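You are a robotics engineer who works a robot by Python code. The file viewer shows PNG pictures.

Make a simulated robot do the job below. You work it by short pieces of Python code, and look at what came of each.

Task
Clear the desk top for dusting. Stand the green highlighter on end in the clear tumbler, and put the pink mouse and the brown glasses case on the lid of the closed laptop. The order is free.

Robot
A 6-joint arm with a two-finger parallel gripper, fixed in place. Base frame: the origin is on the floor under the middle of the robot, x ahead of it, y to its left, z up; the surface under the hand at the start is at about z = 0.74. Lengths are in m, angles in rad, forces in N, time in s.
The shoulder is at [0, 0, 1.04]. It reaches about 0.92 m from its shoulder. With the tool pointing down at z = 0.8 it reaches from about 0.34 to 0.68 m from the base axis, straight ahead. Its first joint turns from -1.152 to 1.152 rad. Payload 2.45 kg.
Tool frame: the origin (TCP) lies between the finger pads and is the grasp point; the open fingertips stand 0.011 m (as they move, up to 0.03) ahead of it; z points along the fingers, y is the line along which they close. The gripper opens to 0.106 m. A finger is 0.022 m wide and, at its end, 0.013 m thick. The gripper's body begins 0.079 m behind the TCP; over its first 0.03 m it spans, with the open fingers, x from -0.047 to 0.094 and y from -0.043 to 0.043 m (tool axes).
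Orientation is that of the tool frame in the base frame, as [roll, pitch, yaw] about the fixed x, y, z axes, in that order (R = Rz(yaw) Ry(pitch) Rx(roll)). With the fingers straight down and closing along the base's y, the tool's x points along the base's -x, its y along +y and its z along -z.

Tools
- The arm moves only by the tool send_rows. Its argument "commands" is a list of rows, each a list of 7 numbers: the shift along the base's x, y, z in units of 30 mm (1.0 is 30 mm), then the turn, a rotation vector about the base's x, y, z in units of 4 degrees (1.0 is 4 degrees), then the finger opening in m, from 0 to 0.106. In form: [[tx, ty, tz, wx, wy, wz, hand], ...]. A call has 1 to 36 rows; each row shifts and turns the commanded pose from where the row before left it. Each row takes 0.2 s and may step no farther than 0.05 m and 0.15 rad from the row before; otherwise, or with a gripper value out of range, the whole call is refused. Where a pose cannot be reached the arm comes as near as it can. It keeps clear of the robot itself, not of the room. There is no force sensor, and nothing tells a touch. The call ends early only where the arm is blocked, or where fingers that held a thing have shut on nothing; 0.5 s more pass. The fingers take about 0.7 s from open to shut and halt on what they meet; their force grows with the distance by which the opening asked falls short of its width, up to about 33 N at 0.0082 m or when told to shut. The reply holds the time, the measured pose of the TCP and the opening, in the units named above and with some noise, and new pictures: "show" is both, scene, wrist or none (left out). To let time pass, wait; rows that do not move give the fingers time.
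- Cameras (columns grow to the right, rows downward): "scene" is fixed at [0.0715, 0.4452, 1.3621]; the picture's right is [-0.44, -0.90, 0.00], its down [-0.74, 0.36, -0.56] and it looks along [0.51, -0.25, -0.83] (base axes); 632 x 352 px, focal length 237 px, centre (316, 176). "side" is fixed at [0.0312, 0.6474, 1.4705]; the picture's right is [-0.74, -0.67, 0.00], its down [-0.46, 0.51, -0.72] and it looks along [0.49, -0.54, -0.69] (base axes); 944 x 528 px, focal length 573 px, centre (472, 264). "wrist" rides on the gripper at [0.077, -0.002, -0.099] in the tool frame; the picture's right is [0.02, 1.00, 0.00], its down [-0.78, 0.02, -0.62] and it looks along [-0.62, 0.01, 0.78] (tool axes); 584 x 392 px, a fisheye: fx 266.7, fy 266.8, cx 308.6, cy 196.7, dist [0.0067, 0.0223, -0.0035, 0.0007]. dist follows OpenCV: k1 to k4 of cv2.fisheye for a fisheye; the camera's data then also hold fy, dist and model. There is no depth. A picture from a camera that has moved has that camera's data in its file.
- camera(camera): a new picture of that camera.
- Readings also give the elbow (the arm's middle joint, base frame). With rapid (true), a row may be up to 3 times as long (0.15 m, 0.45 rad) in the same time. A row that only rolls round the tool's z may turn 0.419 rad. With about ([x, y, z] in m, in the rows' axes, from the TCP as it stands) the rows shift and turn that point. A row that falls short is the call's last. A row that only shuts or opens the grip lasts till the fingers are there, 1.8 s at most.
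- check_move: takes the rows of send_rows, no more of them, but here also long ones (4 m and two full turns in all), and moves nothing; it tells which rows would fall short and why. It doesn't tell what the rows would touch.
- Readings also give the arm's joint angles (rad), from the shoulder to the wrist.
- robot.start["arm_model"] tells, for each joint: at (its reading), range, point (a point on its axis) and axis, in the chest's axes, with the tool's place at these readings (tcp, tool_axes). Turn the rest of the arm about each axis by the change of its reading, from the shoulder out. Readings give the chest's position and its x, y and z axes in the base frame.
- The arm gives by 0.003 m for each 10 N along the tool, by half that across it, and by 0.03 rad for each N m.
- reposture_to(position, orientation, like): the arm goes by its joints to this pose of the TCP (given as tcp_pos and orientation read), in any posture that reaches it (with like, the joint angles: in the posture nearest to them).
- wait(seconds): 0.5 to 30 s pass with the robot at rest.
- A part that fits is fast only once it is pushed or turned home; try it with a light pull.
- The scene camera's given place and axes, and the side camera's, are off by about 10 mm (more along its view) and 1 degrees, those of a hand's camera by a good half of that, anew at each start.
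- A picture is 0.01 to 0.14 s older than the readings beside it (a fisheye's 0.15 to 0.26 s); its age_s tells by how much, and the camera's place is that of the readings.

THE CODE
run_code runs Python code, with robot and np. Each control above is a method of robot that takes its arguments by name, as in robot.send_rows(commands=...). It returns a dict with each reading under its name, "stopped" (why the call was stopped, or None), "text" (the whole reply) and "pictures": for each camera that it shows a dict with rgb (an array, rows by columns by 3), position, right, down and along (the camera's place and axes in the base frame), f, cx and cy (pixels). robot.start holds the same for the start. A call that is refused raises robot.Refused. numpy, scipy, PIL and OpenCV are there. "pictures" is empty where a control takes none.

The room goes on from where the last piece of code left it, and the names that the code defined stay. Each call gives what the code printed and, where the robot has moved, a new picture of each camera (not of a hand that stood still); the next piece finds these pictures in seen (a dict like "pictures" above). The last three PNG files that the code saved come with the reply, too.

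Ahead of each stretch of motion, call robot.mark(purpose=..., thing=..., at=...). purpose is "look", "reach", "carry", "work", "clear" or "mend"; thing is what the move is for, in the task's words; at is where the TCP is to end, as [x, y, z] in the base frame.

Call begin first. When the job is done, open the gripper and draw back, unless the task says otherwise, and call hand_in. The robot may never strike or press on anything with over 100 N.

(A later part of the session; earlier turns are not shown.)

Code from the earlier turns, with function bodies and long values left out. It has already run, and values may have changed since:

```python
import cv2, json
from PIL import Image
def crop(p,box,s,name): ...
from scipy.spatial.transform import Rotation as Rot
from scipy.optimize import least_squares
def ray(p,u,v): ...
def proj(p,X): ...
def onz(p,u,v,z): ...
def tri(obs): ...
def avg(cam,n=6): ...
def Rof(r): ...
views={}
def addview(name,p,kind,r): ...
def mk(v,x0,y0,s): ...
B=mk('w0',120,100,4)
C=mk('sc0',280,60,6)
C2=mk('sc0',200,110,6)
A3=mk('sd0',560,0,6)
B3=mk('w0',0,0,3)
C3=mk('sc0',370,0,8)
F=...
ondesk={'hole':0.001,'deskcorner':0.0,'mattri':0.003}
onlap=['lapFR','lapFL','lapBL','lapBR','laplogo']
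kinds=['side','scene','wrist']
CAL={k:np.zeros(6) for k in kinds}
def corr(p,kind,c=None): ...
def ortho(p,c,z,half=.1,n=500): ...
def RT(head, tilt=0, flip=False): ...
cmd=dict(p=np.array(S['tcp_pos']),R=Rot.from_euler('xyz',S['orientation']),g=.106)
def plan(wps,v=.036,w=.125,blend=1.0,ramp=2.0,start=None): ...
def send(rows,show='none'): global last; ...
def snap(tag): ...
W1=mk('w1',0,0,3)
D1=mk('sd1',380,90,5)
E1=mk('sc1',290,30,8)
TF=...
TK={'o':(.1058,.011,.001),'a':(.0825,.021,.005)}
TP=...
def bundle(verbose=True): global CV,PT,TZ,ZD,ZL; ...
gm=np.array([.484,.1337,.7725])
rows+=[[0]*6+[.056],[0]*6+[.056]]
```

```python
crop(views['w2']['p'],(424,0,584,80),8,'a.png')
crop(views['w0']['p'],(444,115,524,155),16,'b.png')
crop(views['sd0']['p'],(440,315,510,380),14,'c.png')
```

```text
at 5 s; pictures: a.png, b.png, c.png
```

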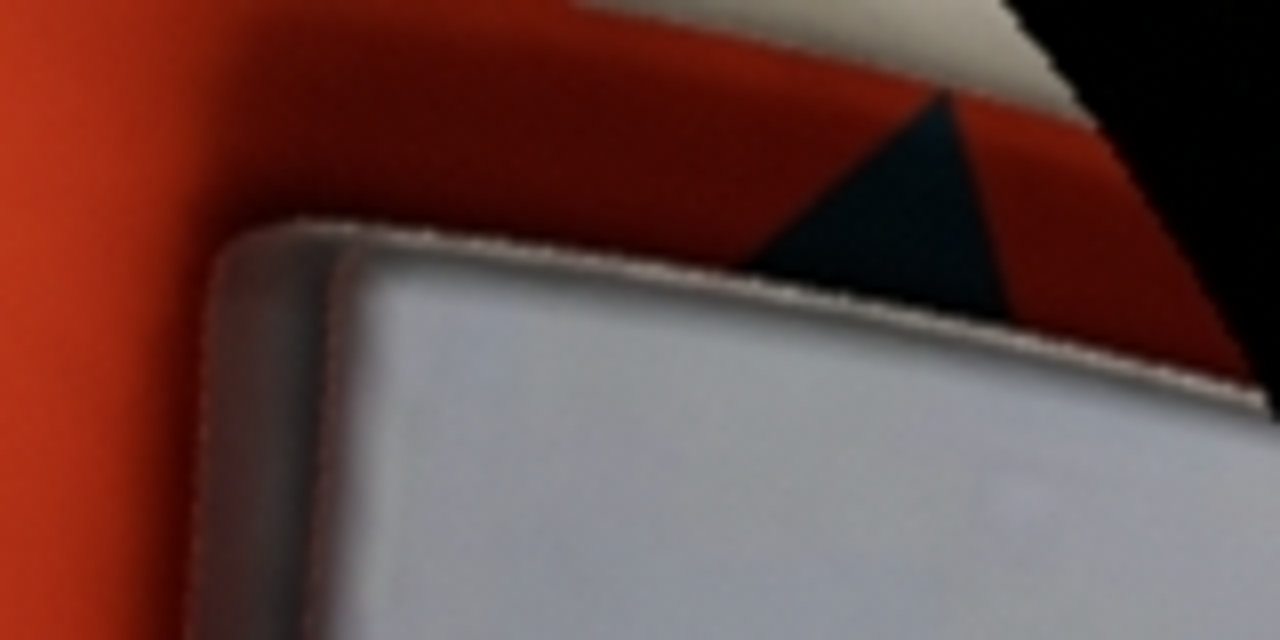

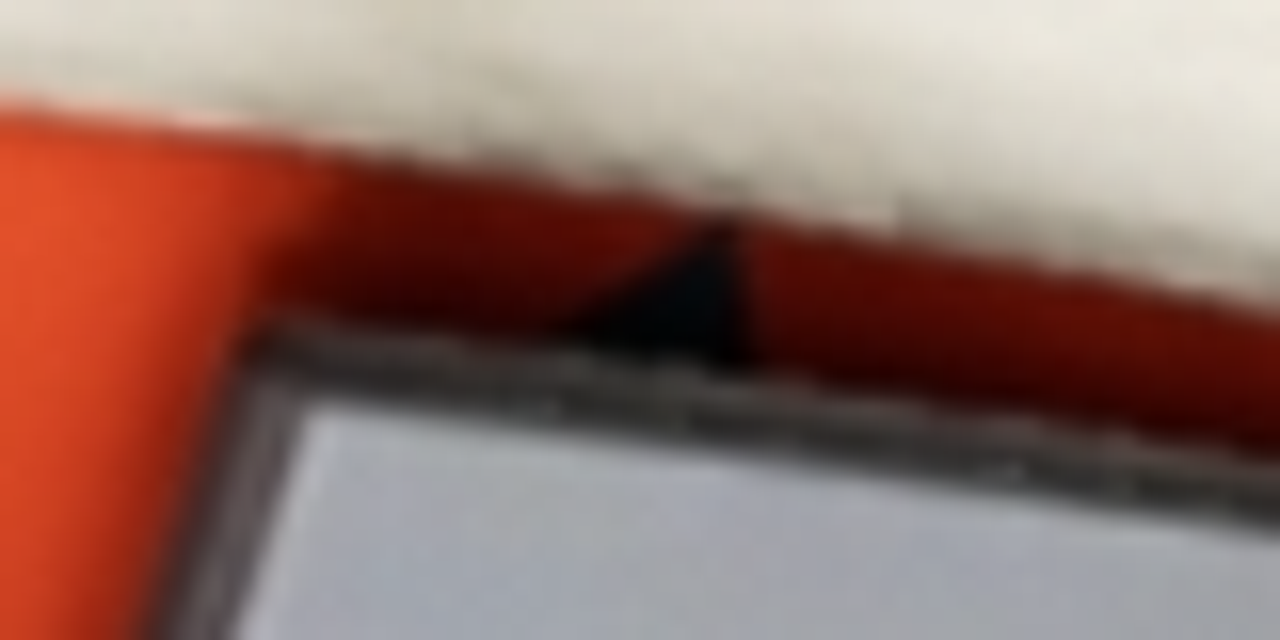

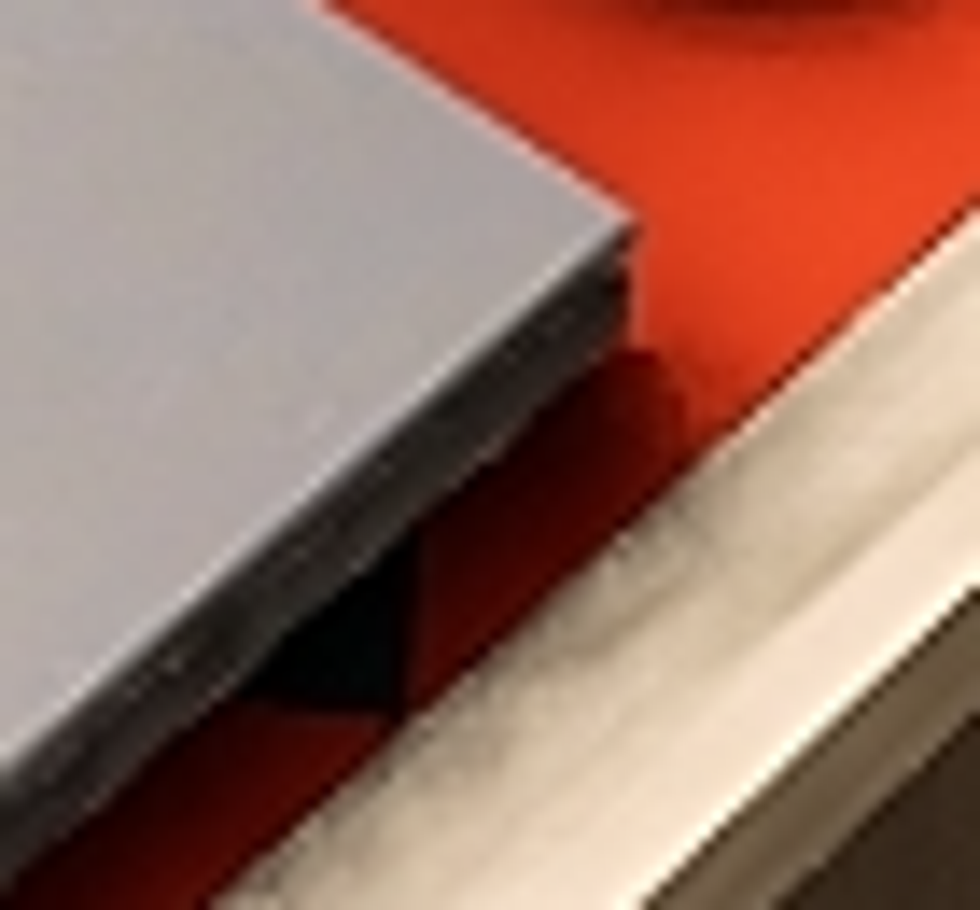

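```python
a=mk('w2',424,0,8);b=mk('w0',444,115,16);c=mk('sd0',440,315,14);D2=mk('sd2',410,190,7)
F['mattri']=[a(947,85),b(737,200),c(402,717),C2(730,462)]
F['lapFR']=[a(360,265),b(305,398),c(634,217),C(337,680),W1(1182,3)]
F['hl_white'].append(('w2',46,263.5))
for k,q in zip(('s1','s2','s3','s4'),(D2(329,300),D2(425,377),D2(330,408),D2(426,486))):TF[k][0].append(q)
bundle()
def chk(poses):
    p,R=cmd['p'],cmd['R'];rows=[]
    for q,Q in poses:
        rows.append([*map(float,(np.array(q)-p)/.03),*map(float,(Q*R.inv()).as_rotvec(degrees=True)/4),cmd['g']]);p,R=np.array(q),Q
    print(robot.check_move(commands=rows)['text'])
for tl in(26,30,34):
    chk([([.49,.27,.88],RT(-8)),([.6,.2,.88],RT(-75,0)),([.72,.07,.84],RT(43,tl,True)),([.752,.096,.772],RT(43,tl,True))])
```

```text
side [-0.0021 -0.0029 -0.001  -0.0047 -0.0051  0.0017] [0.0029 0.003  0.0025 0.003  0.003  0.0017]
scene [ 0.004  -0.0019 -0.0023 -0.0103  0.0034 -0.0137] [0.0026 0.0027 0.0021 0.0033 0.0032 0.0026]
wrist [ 0.0012 -0.0044  0.011   0.0078 -0.0025 -0.0105] [0.0004 0.0007 0.0018 0.0027 0.0025 0.0026]
z [0.736  0.7598] [0.002 0.002]
fw [0.0109 0.0008] [0.0002 0.0007]
vw0 [ 0.0001 -0.0002  0.0002  0.0013  0.0003  0.0012] [0.0003 0.0004 0.0004 0.0014 0.0013 0.0013]
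vw1 [-0.0004 -0.0001 -0.0002 -0.0007 -0.0014 -0.0016] [0.0004 0.0003 0.0004 0.0013 0.0014 0.0014]
vw2 [ 0.0003  0.0002  0.     -0.0002  0.0009 -0.0001] [0.0004 0.0004 0.0004 0.0014 0.0015 0.0013]
phl_white [ 0.5661 -0.1884  0.7449] [0.0016 0.0016 0.0021]
phl_green [ 0.48   -0.2669  0.7462] [0.0017 0.0021 0.0025]
prim [0.5636 0.027  0.8266] [0.0016 0.0009 0.002 ]
pwheel [0.5221 0.127  0.771 ] [0.0014 0.0006 0.0021]
plapFR [0.4158 0.2016 0.7598] [0.0011 0.0006 0.0019]
plapFL [0.4151 0.5283 0.7583] [0.0019 0.0015 0.0023]
plapBL [0.634  0.5293 0.7599] [0.0024 0.0016 0.0022]
plapBR [0.6372 0.2029 0.7598] [0.002  0.0008 0.0021]
plaplogo [0.5257 0.3665 0.7608] [0.0016 0.0012 0.002 ]
plogo [ 0.7997 -0.0491  0.7604] [0.0029 0.0016 0.0025]
phole [0.8626 0.2518 0.7364] [0.0028 0.0014 0.0022]
pdeskcorner [ 0.3665 -0.4519  0.736 ] [0.0019 0.0033 0.0023]
pmattri [0.3988 0.2597 0.7393] [0.0012 0.001  0.0019]
phl_ring [ 0.5104 -0.2381  0.7464] [0.0021 0.0041 0.0033]
ts1 [-0.0175  0.0394 -0.1232] [0.0016 0.0018 0.002 ]
ts2 [ 0.0167  0.0399 -0.1239] [0.0015 0.0018 0.0019]
ts3 [-0.0169  0.0399 -0.0918] [0.0016 0.0019 0.0021]
ts4 [ 0.0171  0.0398 -0.0919] [0.0016 0.0019 0.002 ]
ko [0.0106] [0.001]
ka [0.0219] [0.0012]
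27.186855532708293 [('hl_white', 'w0', [np.float64(0.3), np.float64(-1.0)]), ('lapFL', 'w0', [np.float64(1.0), np.float64(0.3)]), ('mattri', 'w0', [np.float64(-0.5), np.float64(0.9)])]
every row is in reach
every row is in reach
every row is in reach
at 5 s; pictures: scene, wrist, side
```

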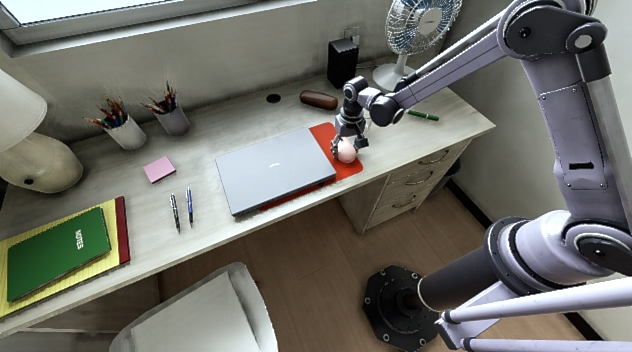

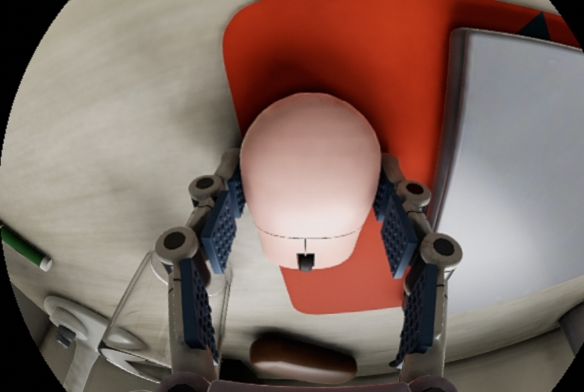

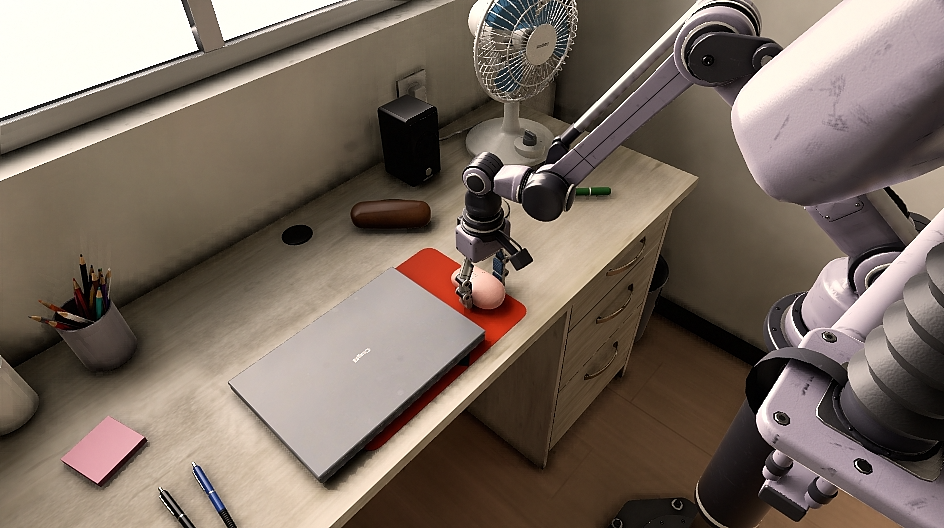

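```python
pm=np.array([.482,.272,.793])
robot.mark(purpose='carry',thing='pink mouse',at=pm.tolist())
rows,ps,rs=plan([([.484,.137,.828],None,None,.025),([.482,.268,.828],RT(0),None,.034),(pm,None,None,.014)],blend=.9)
print(ps)
r=send(rows);snap('3')
crop(views['w3']['p'],(100,40,500,330),3,'a.png')
crop(views['sd3']['p'],(330,220,500,390),6,'b.png')
```

```text
[[0.484  0.1337 0.7725]
 [0.484  0.1339 0.7758]
 [0.484  0.1347 0.7886]
 [0.484  0.1376 0.8086]
 [0.4838 0.1501 0.8233]
 [0.4834 0.1762 0.8277]
 [0.4829 0.2075 0.828 ]
 [0.4825 0.238  0.8275]
 [0.4821 0.2604 0.8235]
 [0.482  0.269  0.8136]
 [0.482  0.271  0.802 ]
 [0.482  0.2718 0.7948]
 [0.482  0.272  0.793 ]]
t: 7.6
tcp_pos: [0.4812, 0.2717, 0.7937]
orientation: [-3.141, -0.003, -3.138]
gripper_width: 0.0617
joint angles: [-0.513, 0.934, 0.0, 2.365, 0.0, 1.573, 0.511]
elbow: [0.2197, 0.1253, 1.2263]
joints allow a turn about the tool's z of: [2.443, -3.491]
 stopped None rows 12
err [-0.0008 -0.0003  0.0007] [-0.0006  0.003   0.0036]
at 8 s; pictures: scene, wrist, side, a.png, b.png
```

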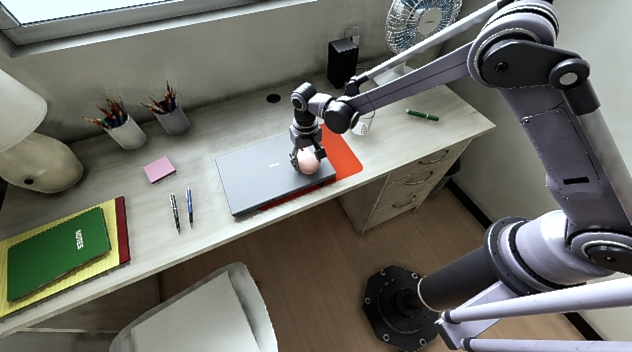

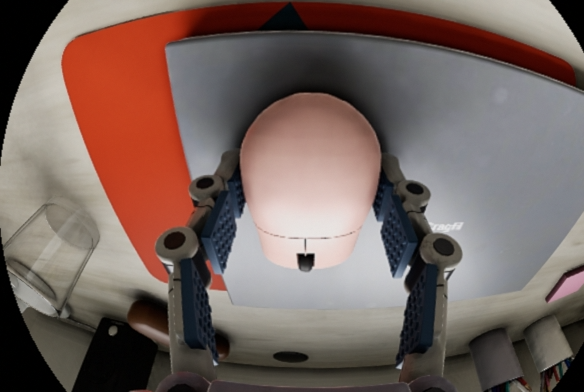

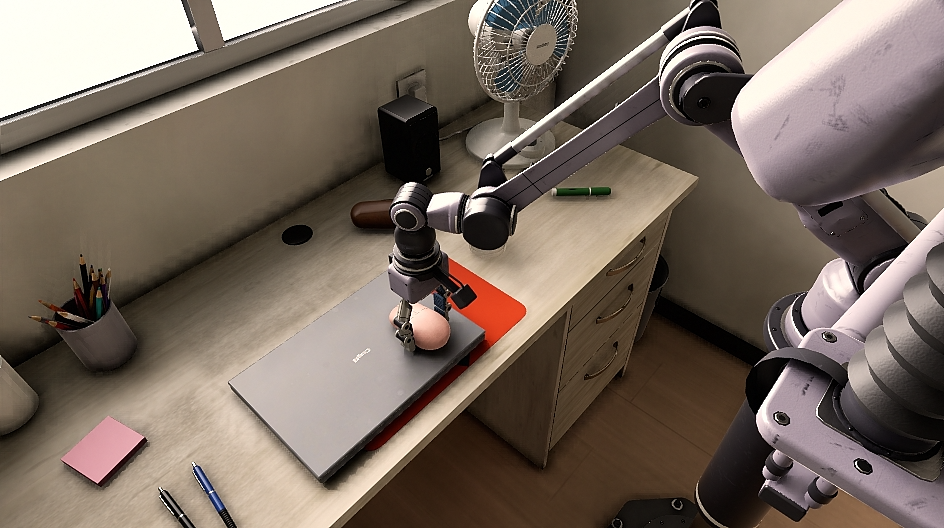

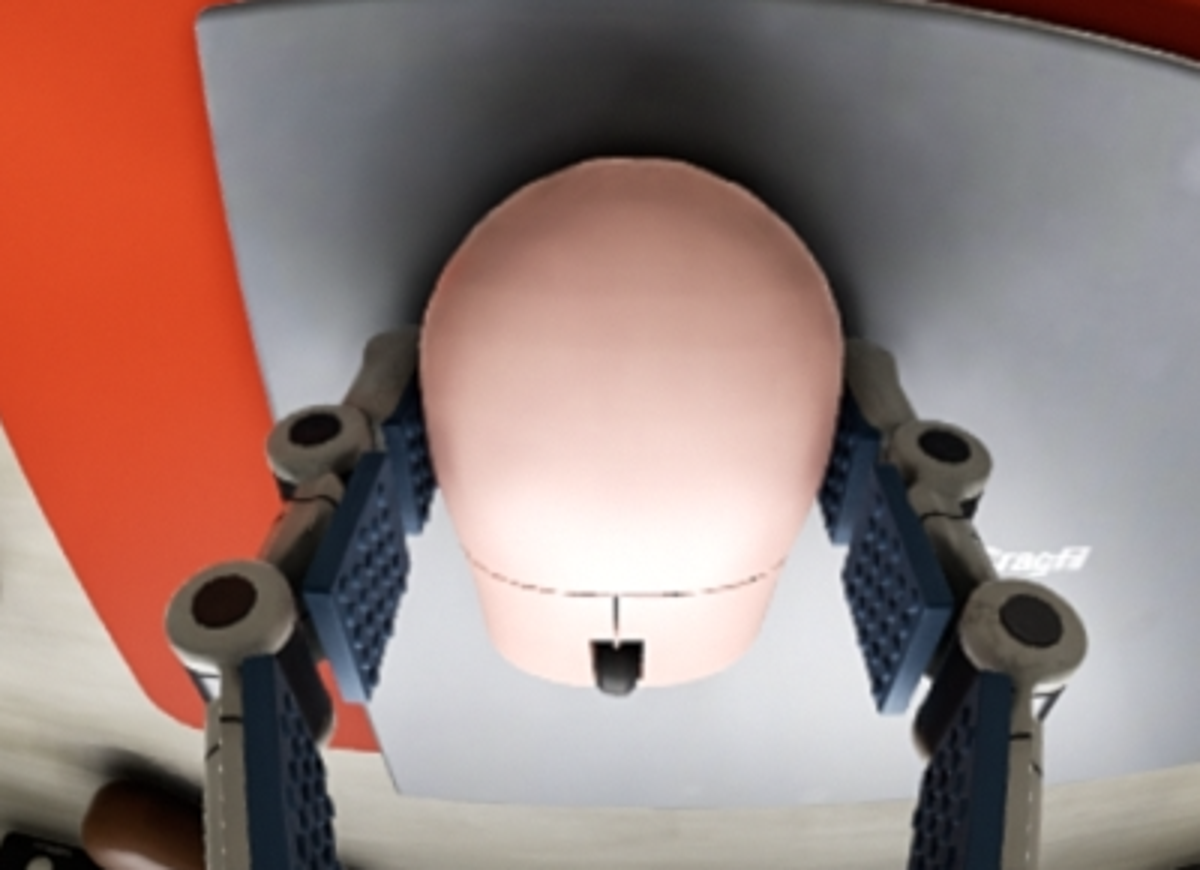

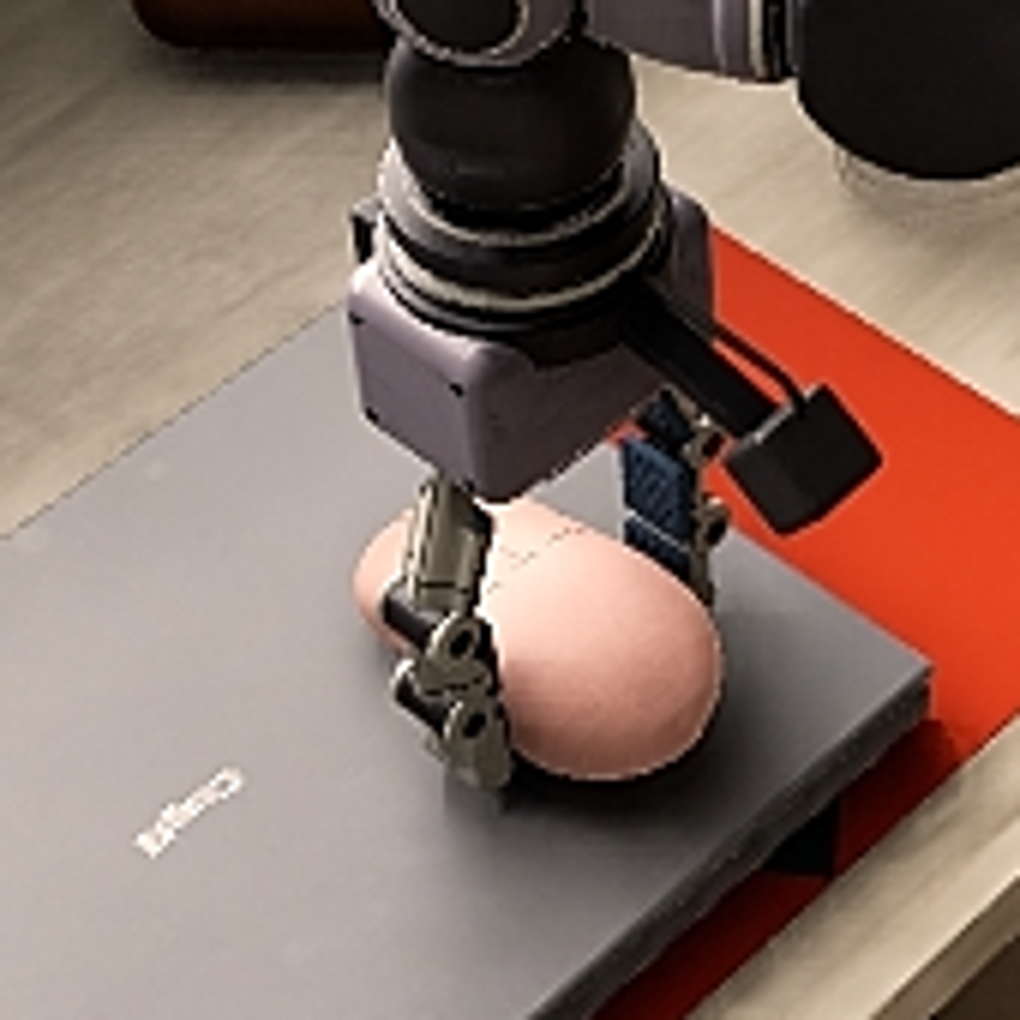

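```python
W3=mk('w3',100,40,3);D3=mk('sd3',330,220,6)
F['lapFR'].append(W3(200,17));F['lapBR'].append(W3(398,792));F['hole'].append(('w3',290,356.3));F['mattri'].append(('w3',290,2));F['lapBL'].append(('w3',521,288.5));F['logo'].append(('w3',112.5,330))
for k,q in zip(('s1','s2','s3'),(D3(357,318),D3(456,389),D3(370,413))):TF[k][0].append(q)
bundle()
def contour(v,box,thr=None):
    im=views[v]['p']['rgb'];x0,y0,x1,y1=box;s=4
    sub=cv2.resize(im[y0:y1,x0:x1],None,fx=s,fy=s,interpolation=cv2.INTER_CUBIC)
    m=np.zeros(sub.shape[:2],np.uint8)
    cv2.grabCut(sub,m,(3*s,3*s,sub.shape[1]-6*s,sub.shape[0]-6*s),np.zeros((1,65)),np.zeros((1,65)),5,cv2.GC_INIT_WITH_RECT)
    c=max(cv2.findContours((m&1).astype(np.uint8),cv2.RETR_EXTERNAL,cv2.CHAIN_APPROX_NONE)[0],key=len)
    return (c[:,0]+.5)/s-.5+[x0,y0]
e=mk('sd0',340,185,12)
sil={'sd0':[e(*q) for q in[(130,360),(160,265),(250,205),(420,188),(800,180),(990,193),(1060,245),(1090,340),(1070,440),(980,505),(600,518),(250,512),(170,465)]],
'w1':[W1(*q) for q in[(797,900),(810,860),(850,842),(900,845),(990,878),(1070,912),(1094,945),(1085,980),(1035,1001),(980,996),(900,975),(820,942)]],
'w0':[B(*q) for q in[(853,690),(870,725),(930,768),(1000,798),(1045,785),(1063,755),(1045,718),(1000,680),(960,650)]]}
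th,ph=np.meshgrid(np.linspace(-np.pi/2,np.pi/2,41),np.linspace(0,2*np.pi,120))
sp=lambda a,e:np.sign(a)*np.abs(a)**e
def sq(x):
    cx,cy,hd,a,b,c,e1,e2=x
    L=np.c_[(a*sp(np.cos(th),e1)*sp(np.cos(ph),e2)).ravel(),(b*sp(np.cos(th),e1)*sp(np.sin(ph),e2)).ravel(),(c*sp(np.sin(th),e1)).ravel()]
    return Rot.from_euler('z',hd).apply(L)+[cx,cy,ZD+c]
from scipy.spatial import ConvexHull
def rs_(x):
    X=sq(x);r=[]
    for v in sil:
        H=ConvexHull(proj(CV[v],X)).equations
        r+=[np.max(H[:,:2]@np.array(q[1:])+H[:,2]) for q in sil[v]]
    return np.array(r)
s=least_squares(rs_,[.755,.098,.75,.08,.032,.022,.8,.5],diff_step=1e-3,x_scale=[.01,.01,.1,.01,.01,.01,.2,.2]);case=s.x;print(case,np.degrees(case[2]),s.fun)
```

```text
side [-0.003  -0.0029 -0.0011 -0.0048 -0.0042  0.0024] [0.0026 0.0027 0.002  0.0027 0.0027 0.0013]
scene [ 0.0036 -0.002  -0.0021 -0.0103  0.0038 -0.013 ] [0.0024 0.0025 0.0019 0.0031 0.003  0.0023]
wrist [ 0.0013 -0.0043  0.0112  0.0079 -0.0027 -0.0098] [0.0004 0.0007 0.0017 0.0024 0.0021 0.0021]
z [0.736  0.7595] [0.002  0.0019]
fw [0.0109 0.0008] [0.0002 0.0006]
vw0 [ 0.0001 -0.0002  0.0002  0.0015  0.      0.0012] [0.0003 0.0004 0.0004 0.0014 0.0013 0.0012]
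vw1 [-0.0004 -0.0001 -0.0002 -0.0006 -0.0017 -0.0015] [0.0003 0.0003 0.0003 0.0013 0.0014 0.0013]
vw2 [ 0.0002  0.0002  0.0001 -0.0002  0.0006 -0.0001] [0.0004 0.0003 0.0003 0.0014 0.0014 0.0013]
vw3 [ 0.0001  0.0001 -0.     -0.0002  0.0008 -0.0001] [0.0004 0.0004 0.0004 0.0013 0.0013 0.0013]
phl_white [ 0.5659 -0.1885  0.7448] [0.0016 0.0016 0.002 ]
phl_green [ 0.4797 -0.2669  0.7461] [0.0016 0.0021 0.0024]
prim [0.5636 0.0269 0.8265] [0.0016 0.0009 0.002 ]
pwheel [0.5223 0.1269 0.7708] [0.0013 0.0005 0.002 ]
plapFR [0.4159 0.2017 0.7595] [0.001  0.0004 0.0017]
plapFL [0.4156 0.5284 0.7581] [0.0016 0.0012 0.0022]
plapBL [0.6345 0.5292 0.7594] [0.0019 0.0013 0.002 ]
plapBR [0.6371 0.2025 0.7599] [0.0018 0.0007 0.0019]
plaplogo [0.5261 0.3664 0.7607] [0.0014 0.001  0.0019]
plogo [ 0.7998 -0.0495  0.7601] [0.0024 0.0014 0.0022]
phole [0.8627 0.2513 0.7364] [0.0026 0.0011 0.002 ]
pdeskcorner [ 0.366  -0.4518  0.736 ] [0.0018 0.003  0.0022]
pmattri [0.3992 0.2596 0.7393] [0.001  0.0005 0.0018]
phl_ring [ 0.5102 -0.2383  0.7462] [0.002  0.0041 0.0032]
ts1 [-0.0175  0.0392 -0.123 ] [0.0014 0.0016 0.0018]
ts2 [ 0.0168  0.04   -0.1239] [0.0014 0.0015 0.0018]
ts3 [-0.0171  0.0396 -0.0915] [0.0015 0.0016 0.0019]
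ts4 [ 0.017   0.0399 -0.0919] [0.0014 0.0017 0.0019]
ko [0.0106] [0.001]
ka [0.0219] [0.0012]
29.560479761519893 [('hl_white', 'w0', [np.float64(0.3), np.float64(-1.0)]), ('lapFL', 'w0', [np.float64(1.0), np.float64(0.3)]), ('mattri', 'w0', [np.float64(-0.6), np.float64(1.0)])]
[0.7549 0.0997 0.7625 0.0772 0.0294 0.0203 0.5117 0.5394] 43.688212496822835 [ 0.3677 -0.2943 -0.1752 -0.6713 -0.6422  0.0124 -0.2913  0.9192  0.6279
  1.0803 -0.3672  0.2184 -0.4203 -1.154   0.1875 -0.6136  0.5108  0.1316
  0.0655  0.3538 -0.1245  0.0037  0.131   0.5243  0.0597  0.349   0.7232
  0.6026 -0.1291 -0.0024  0.1583 -0.4289 -0.6396 -0.6791]
at 8 s; pictures: none, as the robot has not moved
```

```python
import itertools
def box(x,y,z,n=4): return np.array(list(itertools.product(np.linspace(*x,n),np.linspace(*y,n),np.linspace(*z,n))))
camb=Rot.from_euler('y',-38.5,degrees=True).apply(box((-.014,.014),(-.014,.014),(-.03,.004)))+[.077,-.002,-.099]
def hand(g):
    return {'fing':np.vstack([box((-.011,.011),(s*g/2,s*(g/2+.014)),(0,.028)) for s in(1,-1)]+[box((-.014,.014),(s*g/2,s*(g/2+.026)),(-.05,0)) for s in(1,-1)]),
    'body':np.vstack([box((-.047,.028),(-.043,.043),(-.135,-.079)),box((-.035,.035),(-.035,.035),(-.255,-.135))]),'cam':camb}
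def clear(ps,rs,g,extra=None):
    out={}
    def dbox(X,lo,hi): return np.linalg.norm(np.maximum(np.maximum(np.array(lo)-X,X-np.array(hi)),0),axis=1).min()
    for p,R in zip(ps,rs):
        H={k:R.apply(X)+p for k,X in {**hand(g),**(extra or {})}.items()}
        W=p+R.apply([0,0,-.226]);a=np.arctan2(W[1],W[0]);H['wrist']=Rot.from_euler('z',a).apply(box((-.15,0),(-.06,.06),(-.045,.045),6))+W
        for k,X in H.items():
            d={'tumb':np.hypot(np.maximum(np.hypot(X[:,0]-.5636,X[:,1]-.027)-.04,0),np.maximum(X[:,2]-.828,0)).min(),'spk':dbox(X,[.797,-.1,.73],[.9,0,.9]),'lap':dbox(X,[.415,.2,.73],[.638,.53,.76]),'mouse':dbox(X,[.437,.24,.76],[.55,.304,.797]),'fan':dbox(X,[.68,-.41,.86],[.9,-.15,1.14]),'fanb':dbox(X,[.66,-.37,.73],[.85,-.19,.78]),'desk':X[:,2].min()-ZD}
            for o,v in d.items(): out[k,o]=min(out.get((k,o),9),v)
    print({k:round(float(v),3) for k,v in out.items() if v<.06})
im=cv2.resize(views['sd3']['p']['rgb'][170:370,360:560],None,fx=5,fy=5,interpolation=cv2.INTER_CUBIC)
for k,X in hand(.062).items():
    for u in proj(CV['sd3'],views['sd3']['T']+X@views['sd3']['R'].T):cv2.circle(im,tuple(((u+.5-[360,170])*5).astype(int).tolist()),2,(0,255,0),-1)
Image.fromarray(im).save('a.png')
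Rc=RT(43.7,28);gc=np.array([.7495,.0945,.7705]);dc=np.array([np.cos(case[2]),np.sin(case[2]),0])
pre=gc+[0,0,.06]-dc*.006
rows,ps,rs=plan([([.485,.27,.86],RT(0),.086,.028),(pre+[-.03,.02,.035],Rc,.086),(pre,Rc,.086,.022)])
clear(ps[4:],rs[4:],.086);clear([gc],[Rc],.086);print(len(rows),robot.check_move(commands=rows)['text'])
```

```text
{('fing', 'spk'): 0.032, ('fing', 'mouse'): 0.026, ('body', 'spk'): 0.06}
{('fing', 'spk'): 0.032, ('fing', 'desk'): 0.005, ('body', 'spk'): 0.058, ('cam', 'tumb'): 0.035}
16 every row is in reach
at 8 s; pictures: scene, wrist, side, a.png
```

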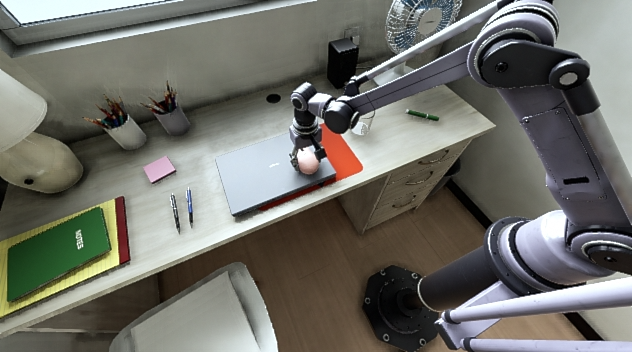

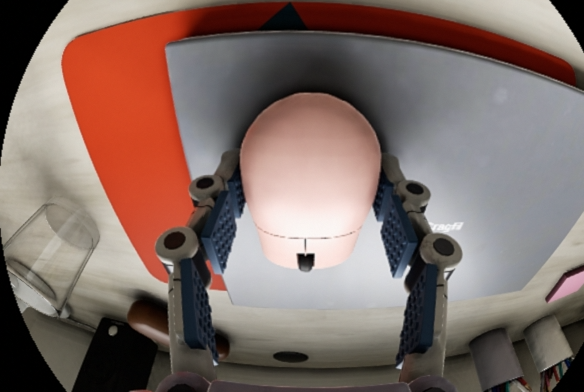

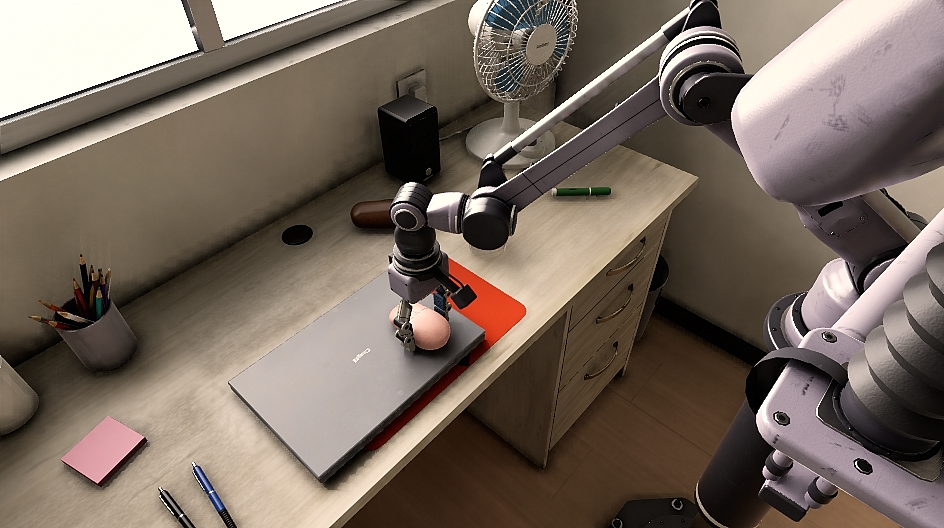

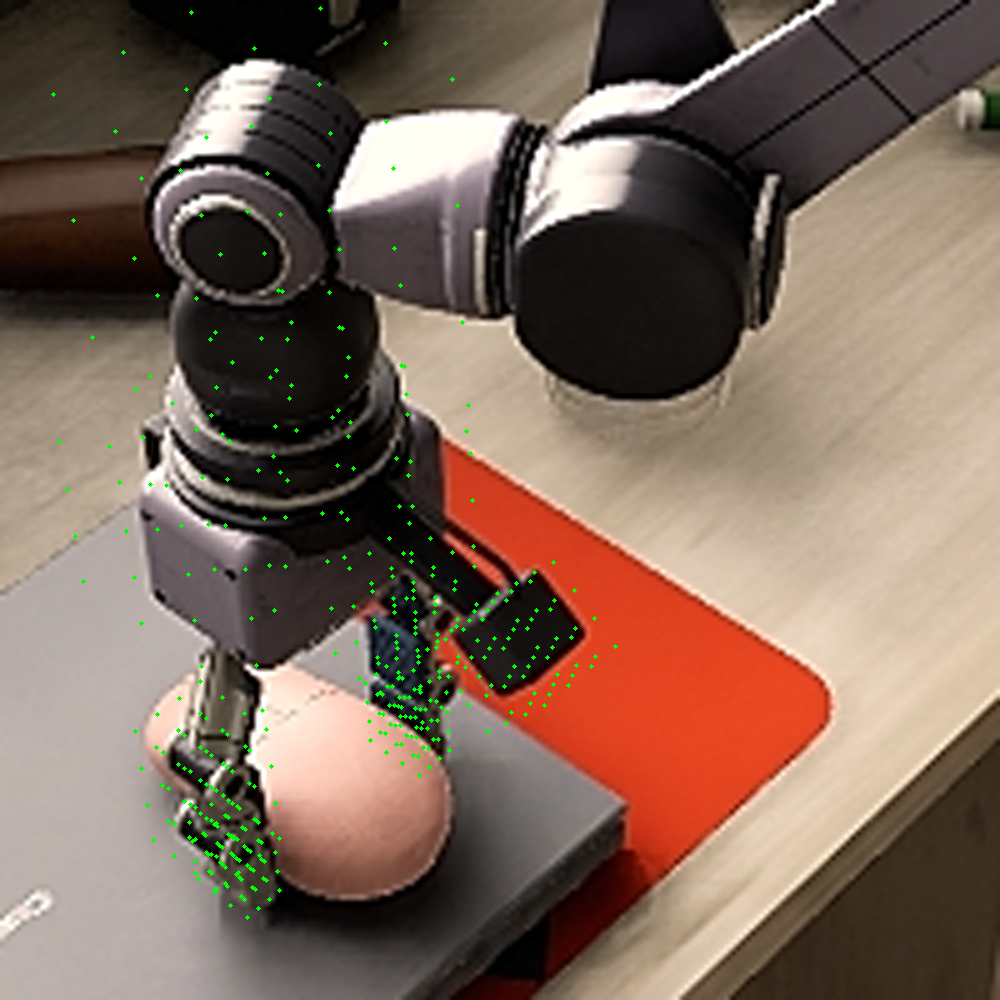

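```python
up=[.484,.271,.845]
robot.mark(purpose='clear',thing='pink mouse',at=up)
st=dict(p=cmd['p']-[0,0,.0012],R=cmd['R'],g=.086)
rows,ps,rs=plan([(up,None,None,.03)],blend=.6,start=st)
r=send([[0,0,-.04,0,0,0,.056],[0]*6+[.086]]+rows)
if not r['stopped']:
    robot.mark(purpose='reach',thing='brown glasses case',at=gc.tolist())
    rows,ps,rs=plan([(pre+[-.04,.026,.035],RT(40,26),.086),(pre,Rc,.086,.024)],blend=.9)
    clear(ps,rs,.086)
    r=send(rows);snap('4')
    crop(views['w4']['p'],(0,0,584,392),3,'a.png')
    crop(views['sd4']['p'],(330,100,560,370),5,'b.png')
```

```text
t: 9.4
tcp_pos: [0.4831, 0.2696, 0.8444]
orientation: [-3.141, -0.003, -3.14]
gripper_width: 0.086
joint angles: [-0.508, 0.824, 0.0, 2.248, 0.002, 1.573, 0.508]
elbow: [0.2008, 0.1117, 1.2504]
joints allow a turn about the tool's z of: [2.443, -3.491]
 stopped None rows 6
err [-0.0009 -0.0014 -0.0006] [-0.0006  0.003   0.0016]
{('fing', 'spk'): 0.032, ('fing', 'lap'): 0.057, ('fing', 'mouse'): 0.022, ('body', 'spk'): 0.06}
t: 12.4
tcp_pos: [0.7456, 0.0895, 0.8299]
orientation: [3.137, 0.483, -2.377]
gripper_width: 0.086
joint angles: [-0.024, 1.288, 0.0, 1.916, 0.344, 1.223, -0.803]
elbow: [0.2992, 0.0074, 1.1264]
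joints allow a turn about the tool's z of: [3.665, -2.094]
 stopped None rows 13
err [ 0.0004 -0.0009 -0.0006] [-0.001   0.0069  0.004 ]
at 12 s; pictures: scene, wrist, side, a.png, b.png
```

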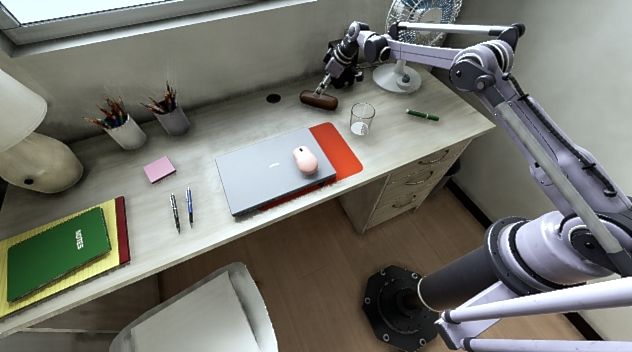

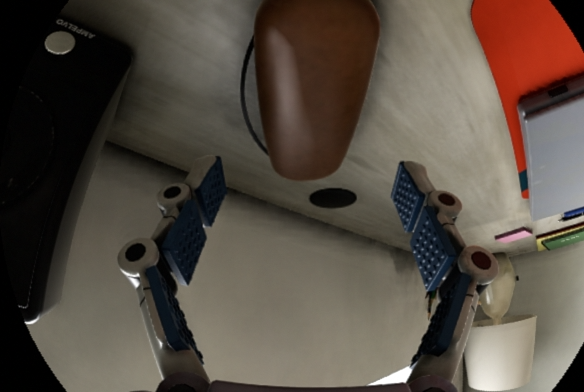

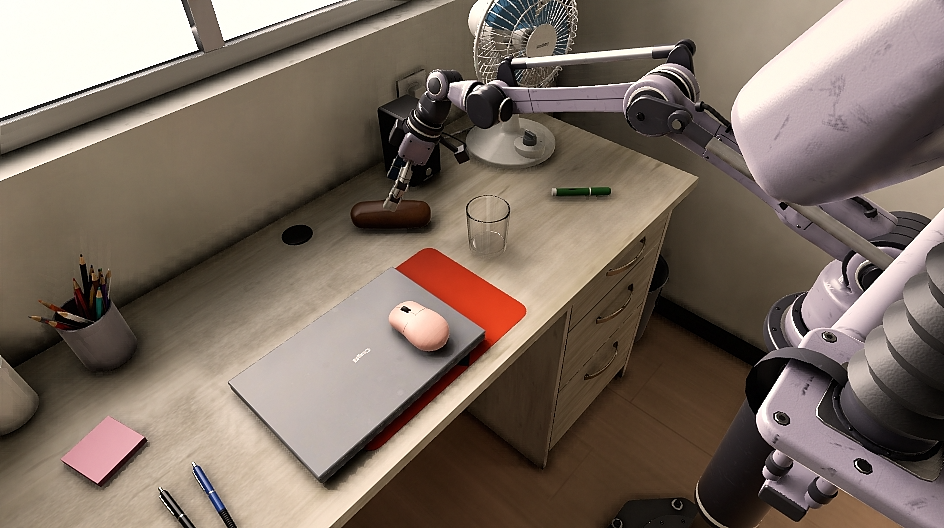

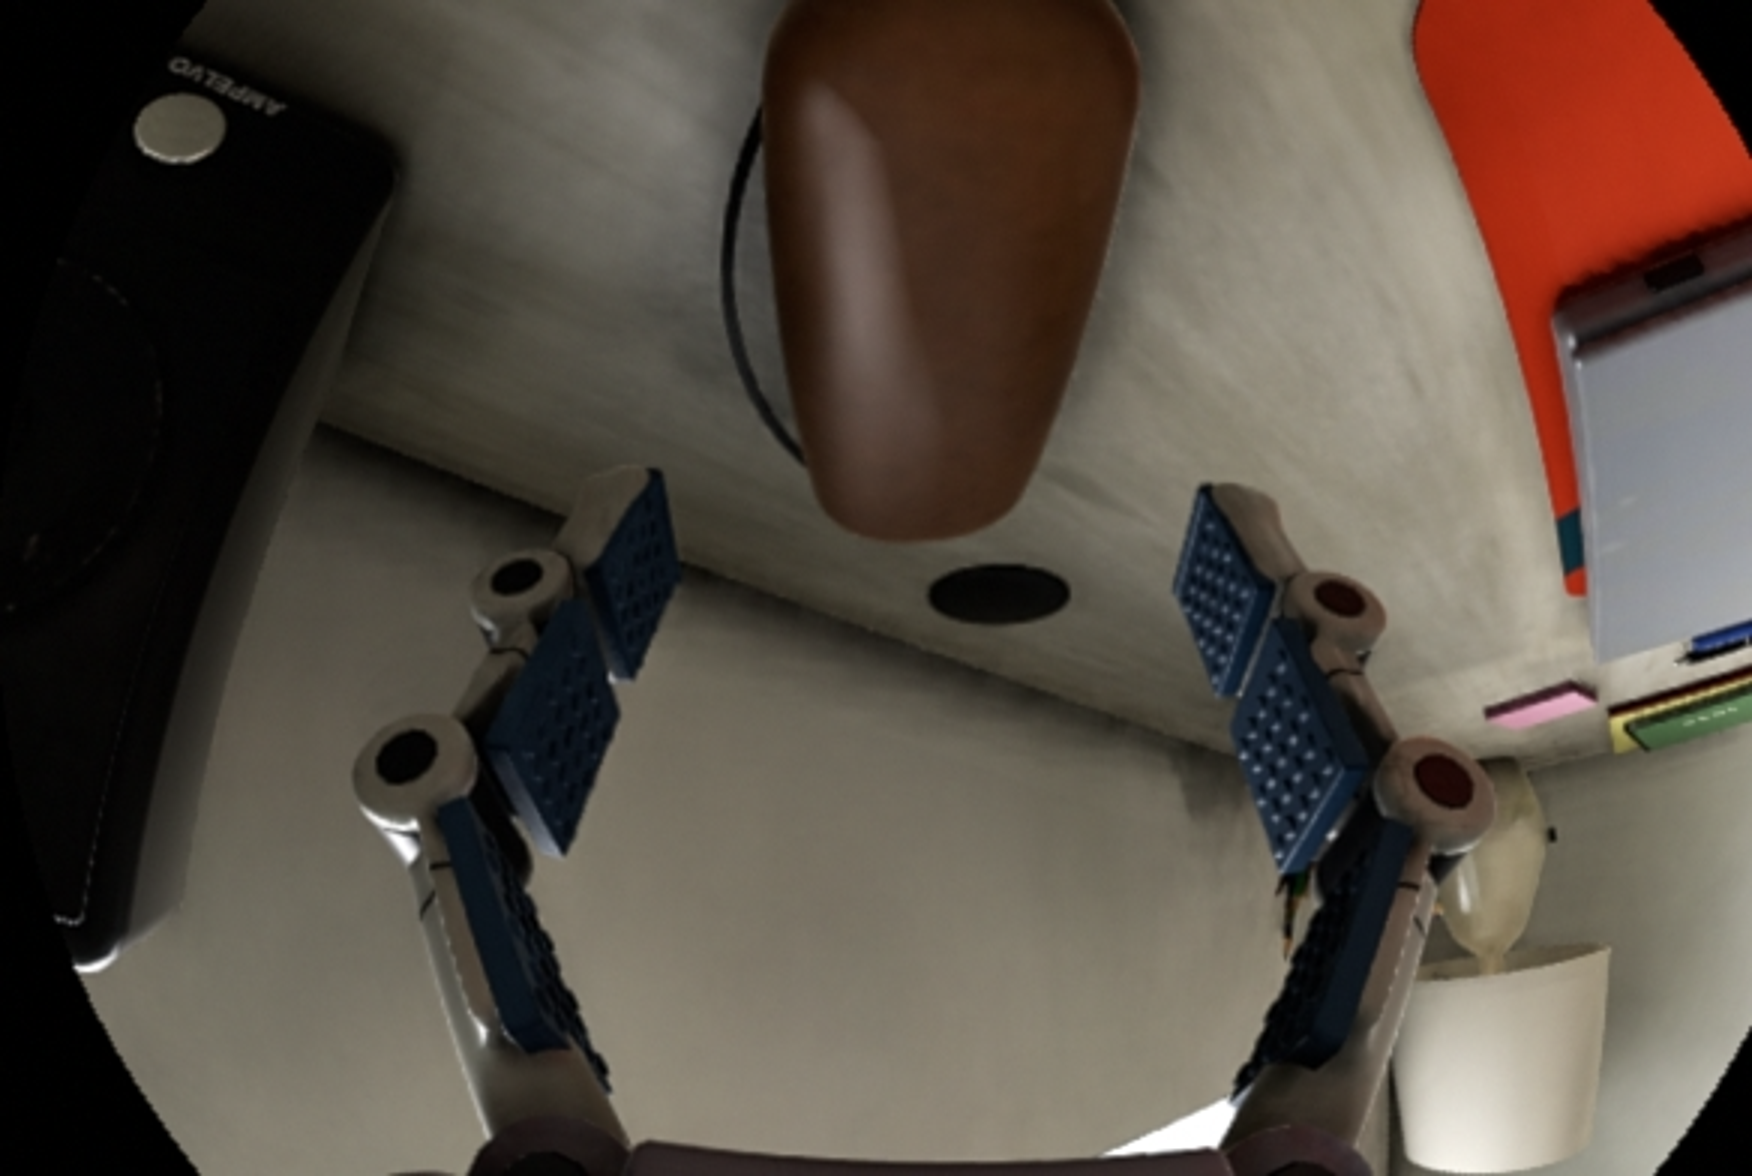

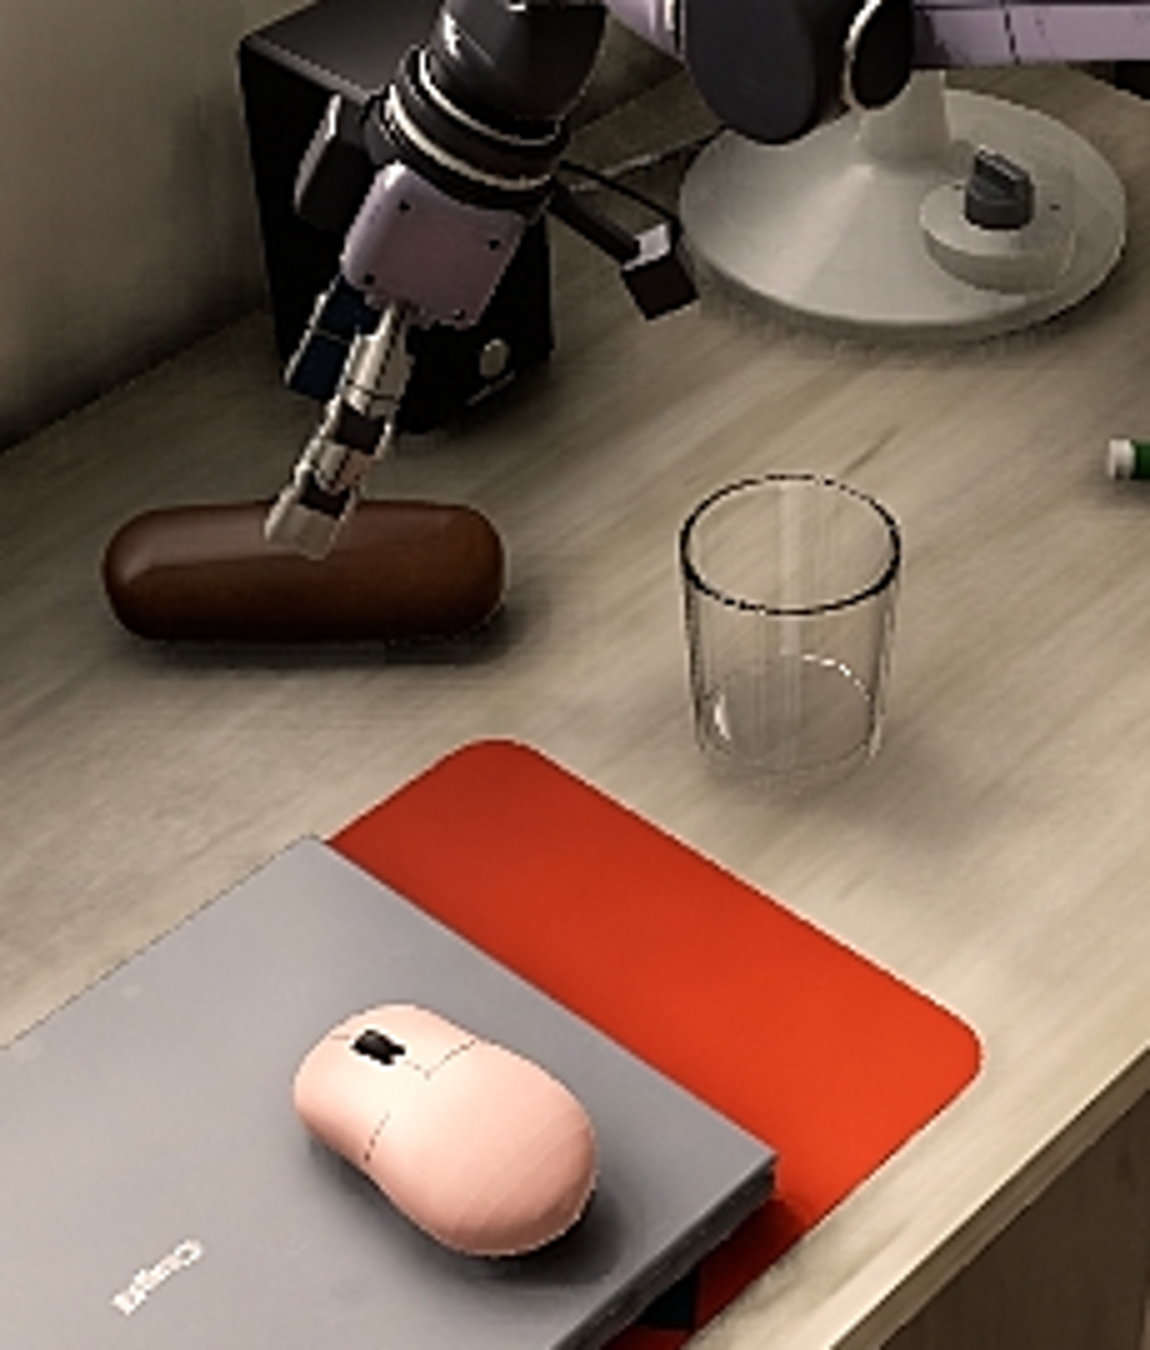

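```python
W4=mk('w4',0,0,3);D4=mk('sd4',330,100,5)
F['hole'].append(W4(999,595));F['logo'].append(W4(179,127));F['lapBL'].append(W4(1599,662));F['lapBR'].append(W4(1577,360))
for k,q in zip(('s1','s2','s3','s4'),(D4(405,206),D4(494,243),D4(369,279),D4(459,314))):TF[k][0].append(q)
bundle()
sil['w4']=[W4(*q) for q in[(785,8),(764,70),(766,200),(780,340),(805,460),(835,522),(905,542),(970,530),(1020,497),(1055,420),(1095,290),(1130,140),(1137,70),(1115,8)]]
s=least_squares(rs_,case,diff_step=1e-3,x_scale=[.01,.01,.1,.01,.01,.01,.2,.2]);case=s.x;print(case,np.degrees(case[2]),s.fun)
dc=np.array([np.cos(case[2]),np.sin(case[2]),0]);nc=np.array([-dc[1],dc[0],0]);cc=np.r_[case[:2],0]
for z in(.745,.756,.765):
    print(z,[(np.array([dc,nc])@(onz(CV[q[0]],*q[1:],z)-cc)) for q in(W4(760,110),W4(722,250),W4(728,330),W4(750,400),W4(803,462),e(620,170))])
```

```text
side [-0.0029  0.0005 -0.0021 -0.0006 -0.0047  0.0033] [0.0023 0.0021 0.0011 0.002  0.0024 0.0012]
scene [ 0.0027 -0.0001 -0.0026 -0.0071  0.0045 -0.0129] [0.0023 0.0023 0.0014 0.0028 0.0028 0.0021]
wrist [ 0.0015 -0.0042  0.0104  0.0054 -0.003  -0.0102] [0.0004 0.0008 0.001  0.002  0.0019 0.0019]
z [0.7369 0.7602] [0.0014 0.0013]
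fw [0.0109 0.0009] [0.0002 0.0004]
vw0 [-0.     -0.0003  0.0002  0.0017 -0.0003  0.001 ] [0.0003 0.0004 0.0004 0.0014 0.0012 0.0012]
vw1 [-0.0005 -0.     -0.0003 -0.001  -0.002  -0.0016] [0.0003 0.0003 0.0003 0.0013 0.0014 0.0013]
vw2 [ 0.0002  0.0003  0.0001 -0.0005  0.0005 -0.0001] [0.0004 0.0004 0.0003 0.0014 0.0014 0.0013]
vw3 [ 0.0001  0.0002  0.0001 -0.0003  0.0005 -0.0003] [0.0004 0.0003 0.0003 0.0013 0.0013 0.0012]
vw4 [ 0.0001 -0.0002 -0.0001  0.0005  0.0009  0.0005] [0.0004 0.0004 0.0004 0.0014 0.0014 0.0014]
phl_white [ 0.5662 -0.1888  0.7462] [0.0014 0.0016 0.0017]
phl_green [ 0.4799 -0.2669  0.7476] [0.0015 0.0021 0.0021]
prim [0.564  0.0268 0.8275] [0.0015 0.0008 0.0017]
pwheel [0.5226 0.1269 0.7716] [0.0011 0.0005 0.0017]
plapFR [0.416  0.2018 0.7601] [0.0007 0.0004 0.0012]
plapFL [0.4157 0.5288 0.7585] [0.0013 0.001  0.0018]
plapBL [0.6351 0.5296 0.7599] [0.0011 0.0009 0.0014]
plapBR [0.6376 0.2025 0.7608] [0.0008 0.0006 0.0012]
plaplogo [0.5264 0.3667 0.7612] [0.0009 0.0008 0.0014]
plogo [ 0.801  -0.05    0.7618] [0.0019 0.0011 0.0017]
phole [0.8645 0.2514 0.7378] [0.0012 0.0009 0.0013]
pdeskcorner [ 0.3664 -0.4525  0.737 ] [0.0016 0.0027 0.0017]
pmattri [0.3993 0.2597 0.7399] [0.0007 0.0005 0.0013]
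phl_ring [ 0.5104 -0.2384  0.7477] [0.002  0.0041 0.003 ]
ts1 [-0.0168  0.0401 -0.1239] [0.0008 0.0009 0.0012]
ts2 [ 0.017   0.0403 -0.1241] [0.0008 0.001  0.0012]
ts3 [-0.0167  0.0402 -0.0922] [0.0008 0.001  0.0012]
ts4 [ 0.0175  0.0405 -0.0924] [0.0008 0.0011 0.0012]
ko [0.0101] [0.001]
ka [0.021] [0.0012]
35.54351932130078 [('hl_white', 'w0', [np.float64(0.2), np.float64(-1.0)]), ('lapFL', 'w0', [np.float64(1.1), np.float64(0.3)]), ('mattri', 'w0', [np.float64(-0.4), np.float64(0.9)])]
[0.7551 0.0996 0.7336 0.0775 0.03   0.0211 0.6176 0.4647] 42.030876971502686 [ 0.3324 -0.1319 -0.5647 -0.8014 -0.2593  0.3119 -0.446   0.5972  0.3037
  0.4662 -0.2518  0.5356 -0.3675 -1.7281  0.6694 -0.7821  0.0591  0.4039
  0.6265 -0.0496  0.2066 -0.0495 -0.1817  0.67    0.4261  0.1488  1.0735
  0.6505 -0.3936  0.2299  0.0019 -0.1074 -0.5815 -1.1153 -0.271   1.0017
 -0.4368  0.4824 -1.2889  0.0781  2.1951 -1.9052 -1.0859  0.0644 -0.2083
 -0.2367  1.5482 -0.4253]
0.745 [array([-0.0405, -0.033 ]), array([-0.0054, -0.0446]), array([ 0.0204, -0.047 ]), array([ 0.0479, -0.0451]), array([ 0.0776, -0.0332]), array([ 0.007 , -0.0658])]
0.756 [array([-0.0473, -0.0306]), array([-0.0152, -0.0413]), array([ 0.0084, -0.0434]), array([ 0.0336, -0.0417]), array([ 0.0607, -0.0308]), array([ 0.0044, -0.0513])]
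0.765 [array([-0.0529, -0.0287]), array([-0.0232, -0.0385]), array([-0.0015, -0.0405]), array([ 0.0218, -0.0389]), array([ 0.0469, -0.0289]), array([ 0.0022, -0.0394])]
at 12 s; pictures: none, as the robot has not moved
```

```python
Rc=RT(42.2,28);gc=cc-dc*.0075-nc*.002+[0,0,.772]
robot.mark(purpose='reach',thing='brown glasses case',at=gc.tolist())
rows,ps,rs=plan([(gc+[0,0,.035]-dc*.003,Rc,.096,.022),(gc,Rc,.096,.018)],blend=.8)
clear(ps,rs,.096)
rows+=[[0]*6+[.052],[0]*6+[.052]]
r=send(rows);snap('5')
crop(views['w5']['p'],(100,0,500,330),3,'a.png')
crop(views['sd5']['p'],(330,110,530,270),6,'b.png')
```

```text
{('fing', 'spk'): 0.026, ('fing', 'desk'): 0.005, ('body', 'spk'): 0.057, ('cam', 'tumb'): 0.034}
t: 14.5
tcp_pos: [0.7522, 0.0921, 0.7722]
orientation: [3.135, 0.488, -2.403]
gripper_width: 0.0685
joint angles: [-0.03, 1.426, 0.0, 1.974, 0.335, 1.211, -0.771]
elbow: [0.307, 0.0084, 1.0822]
joints allow a turn about the tool's z of: [3.665, -2.094]
 stopped None rows 8
err [ 0.0013 -0.001   0.0002] [0.0038 0.0044 0.0052]
at 15 s; pictures: scene, wrist, side, a.png, b.png
```

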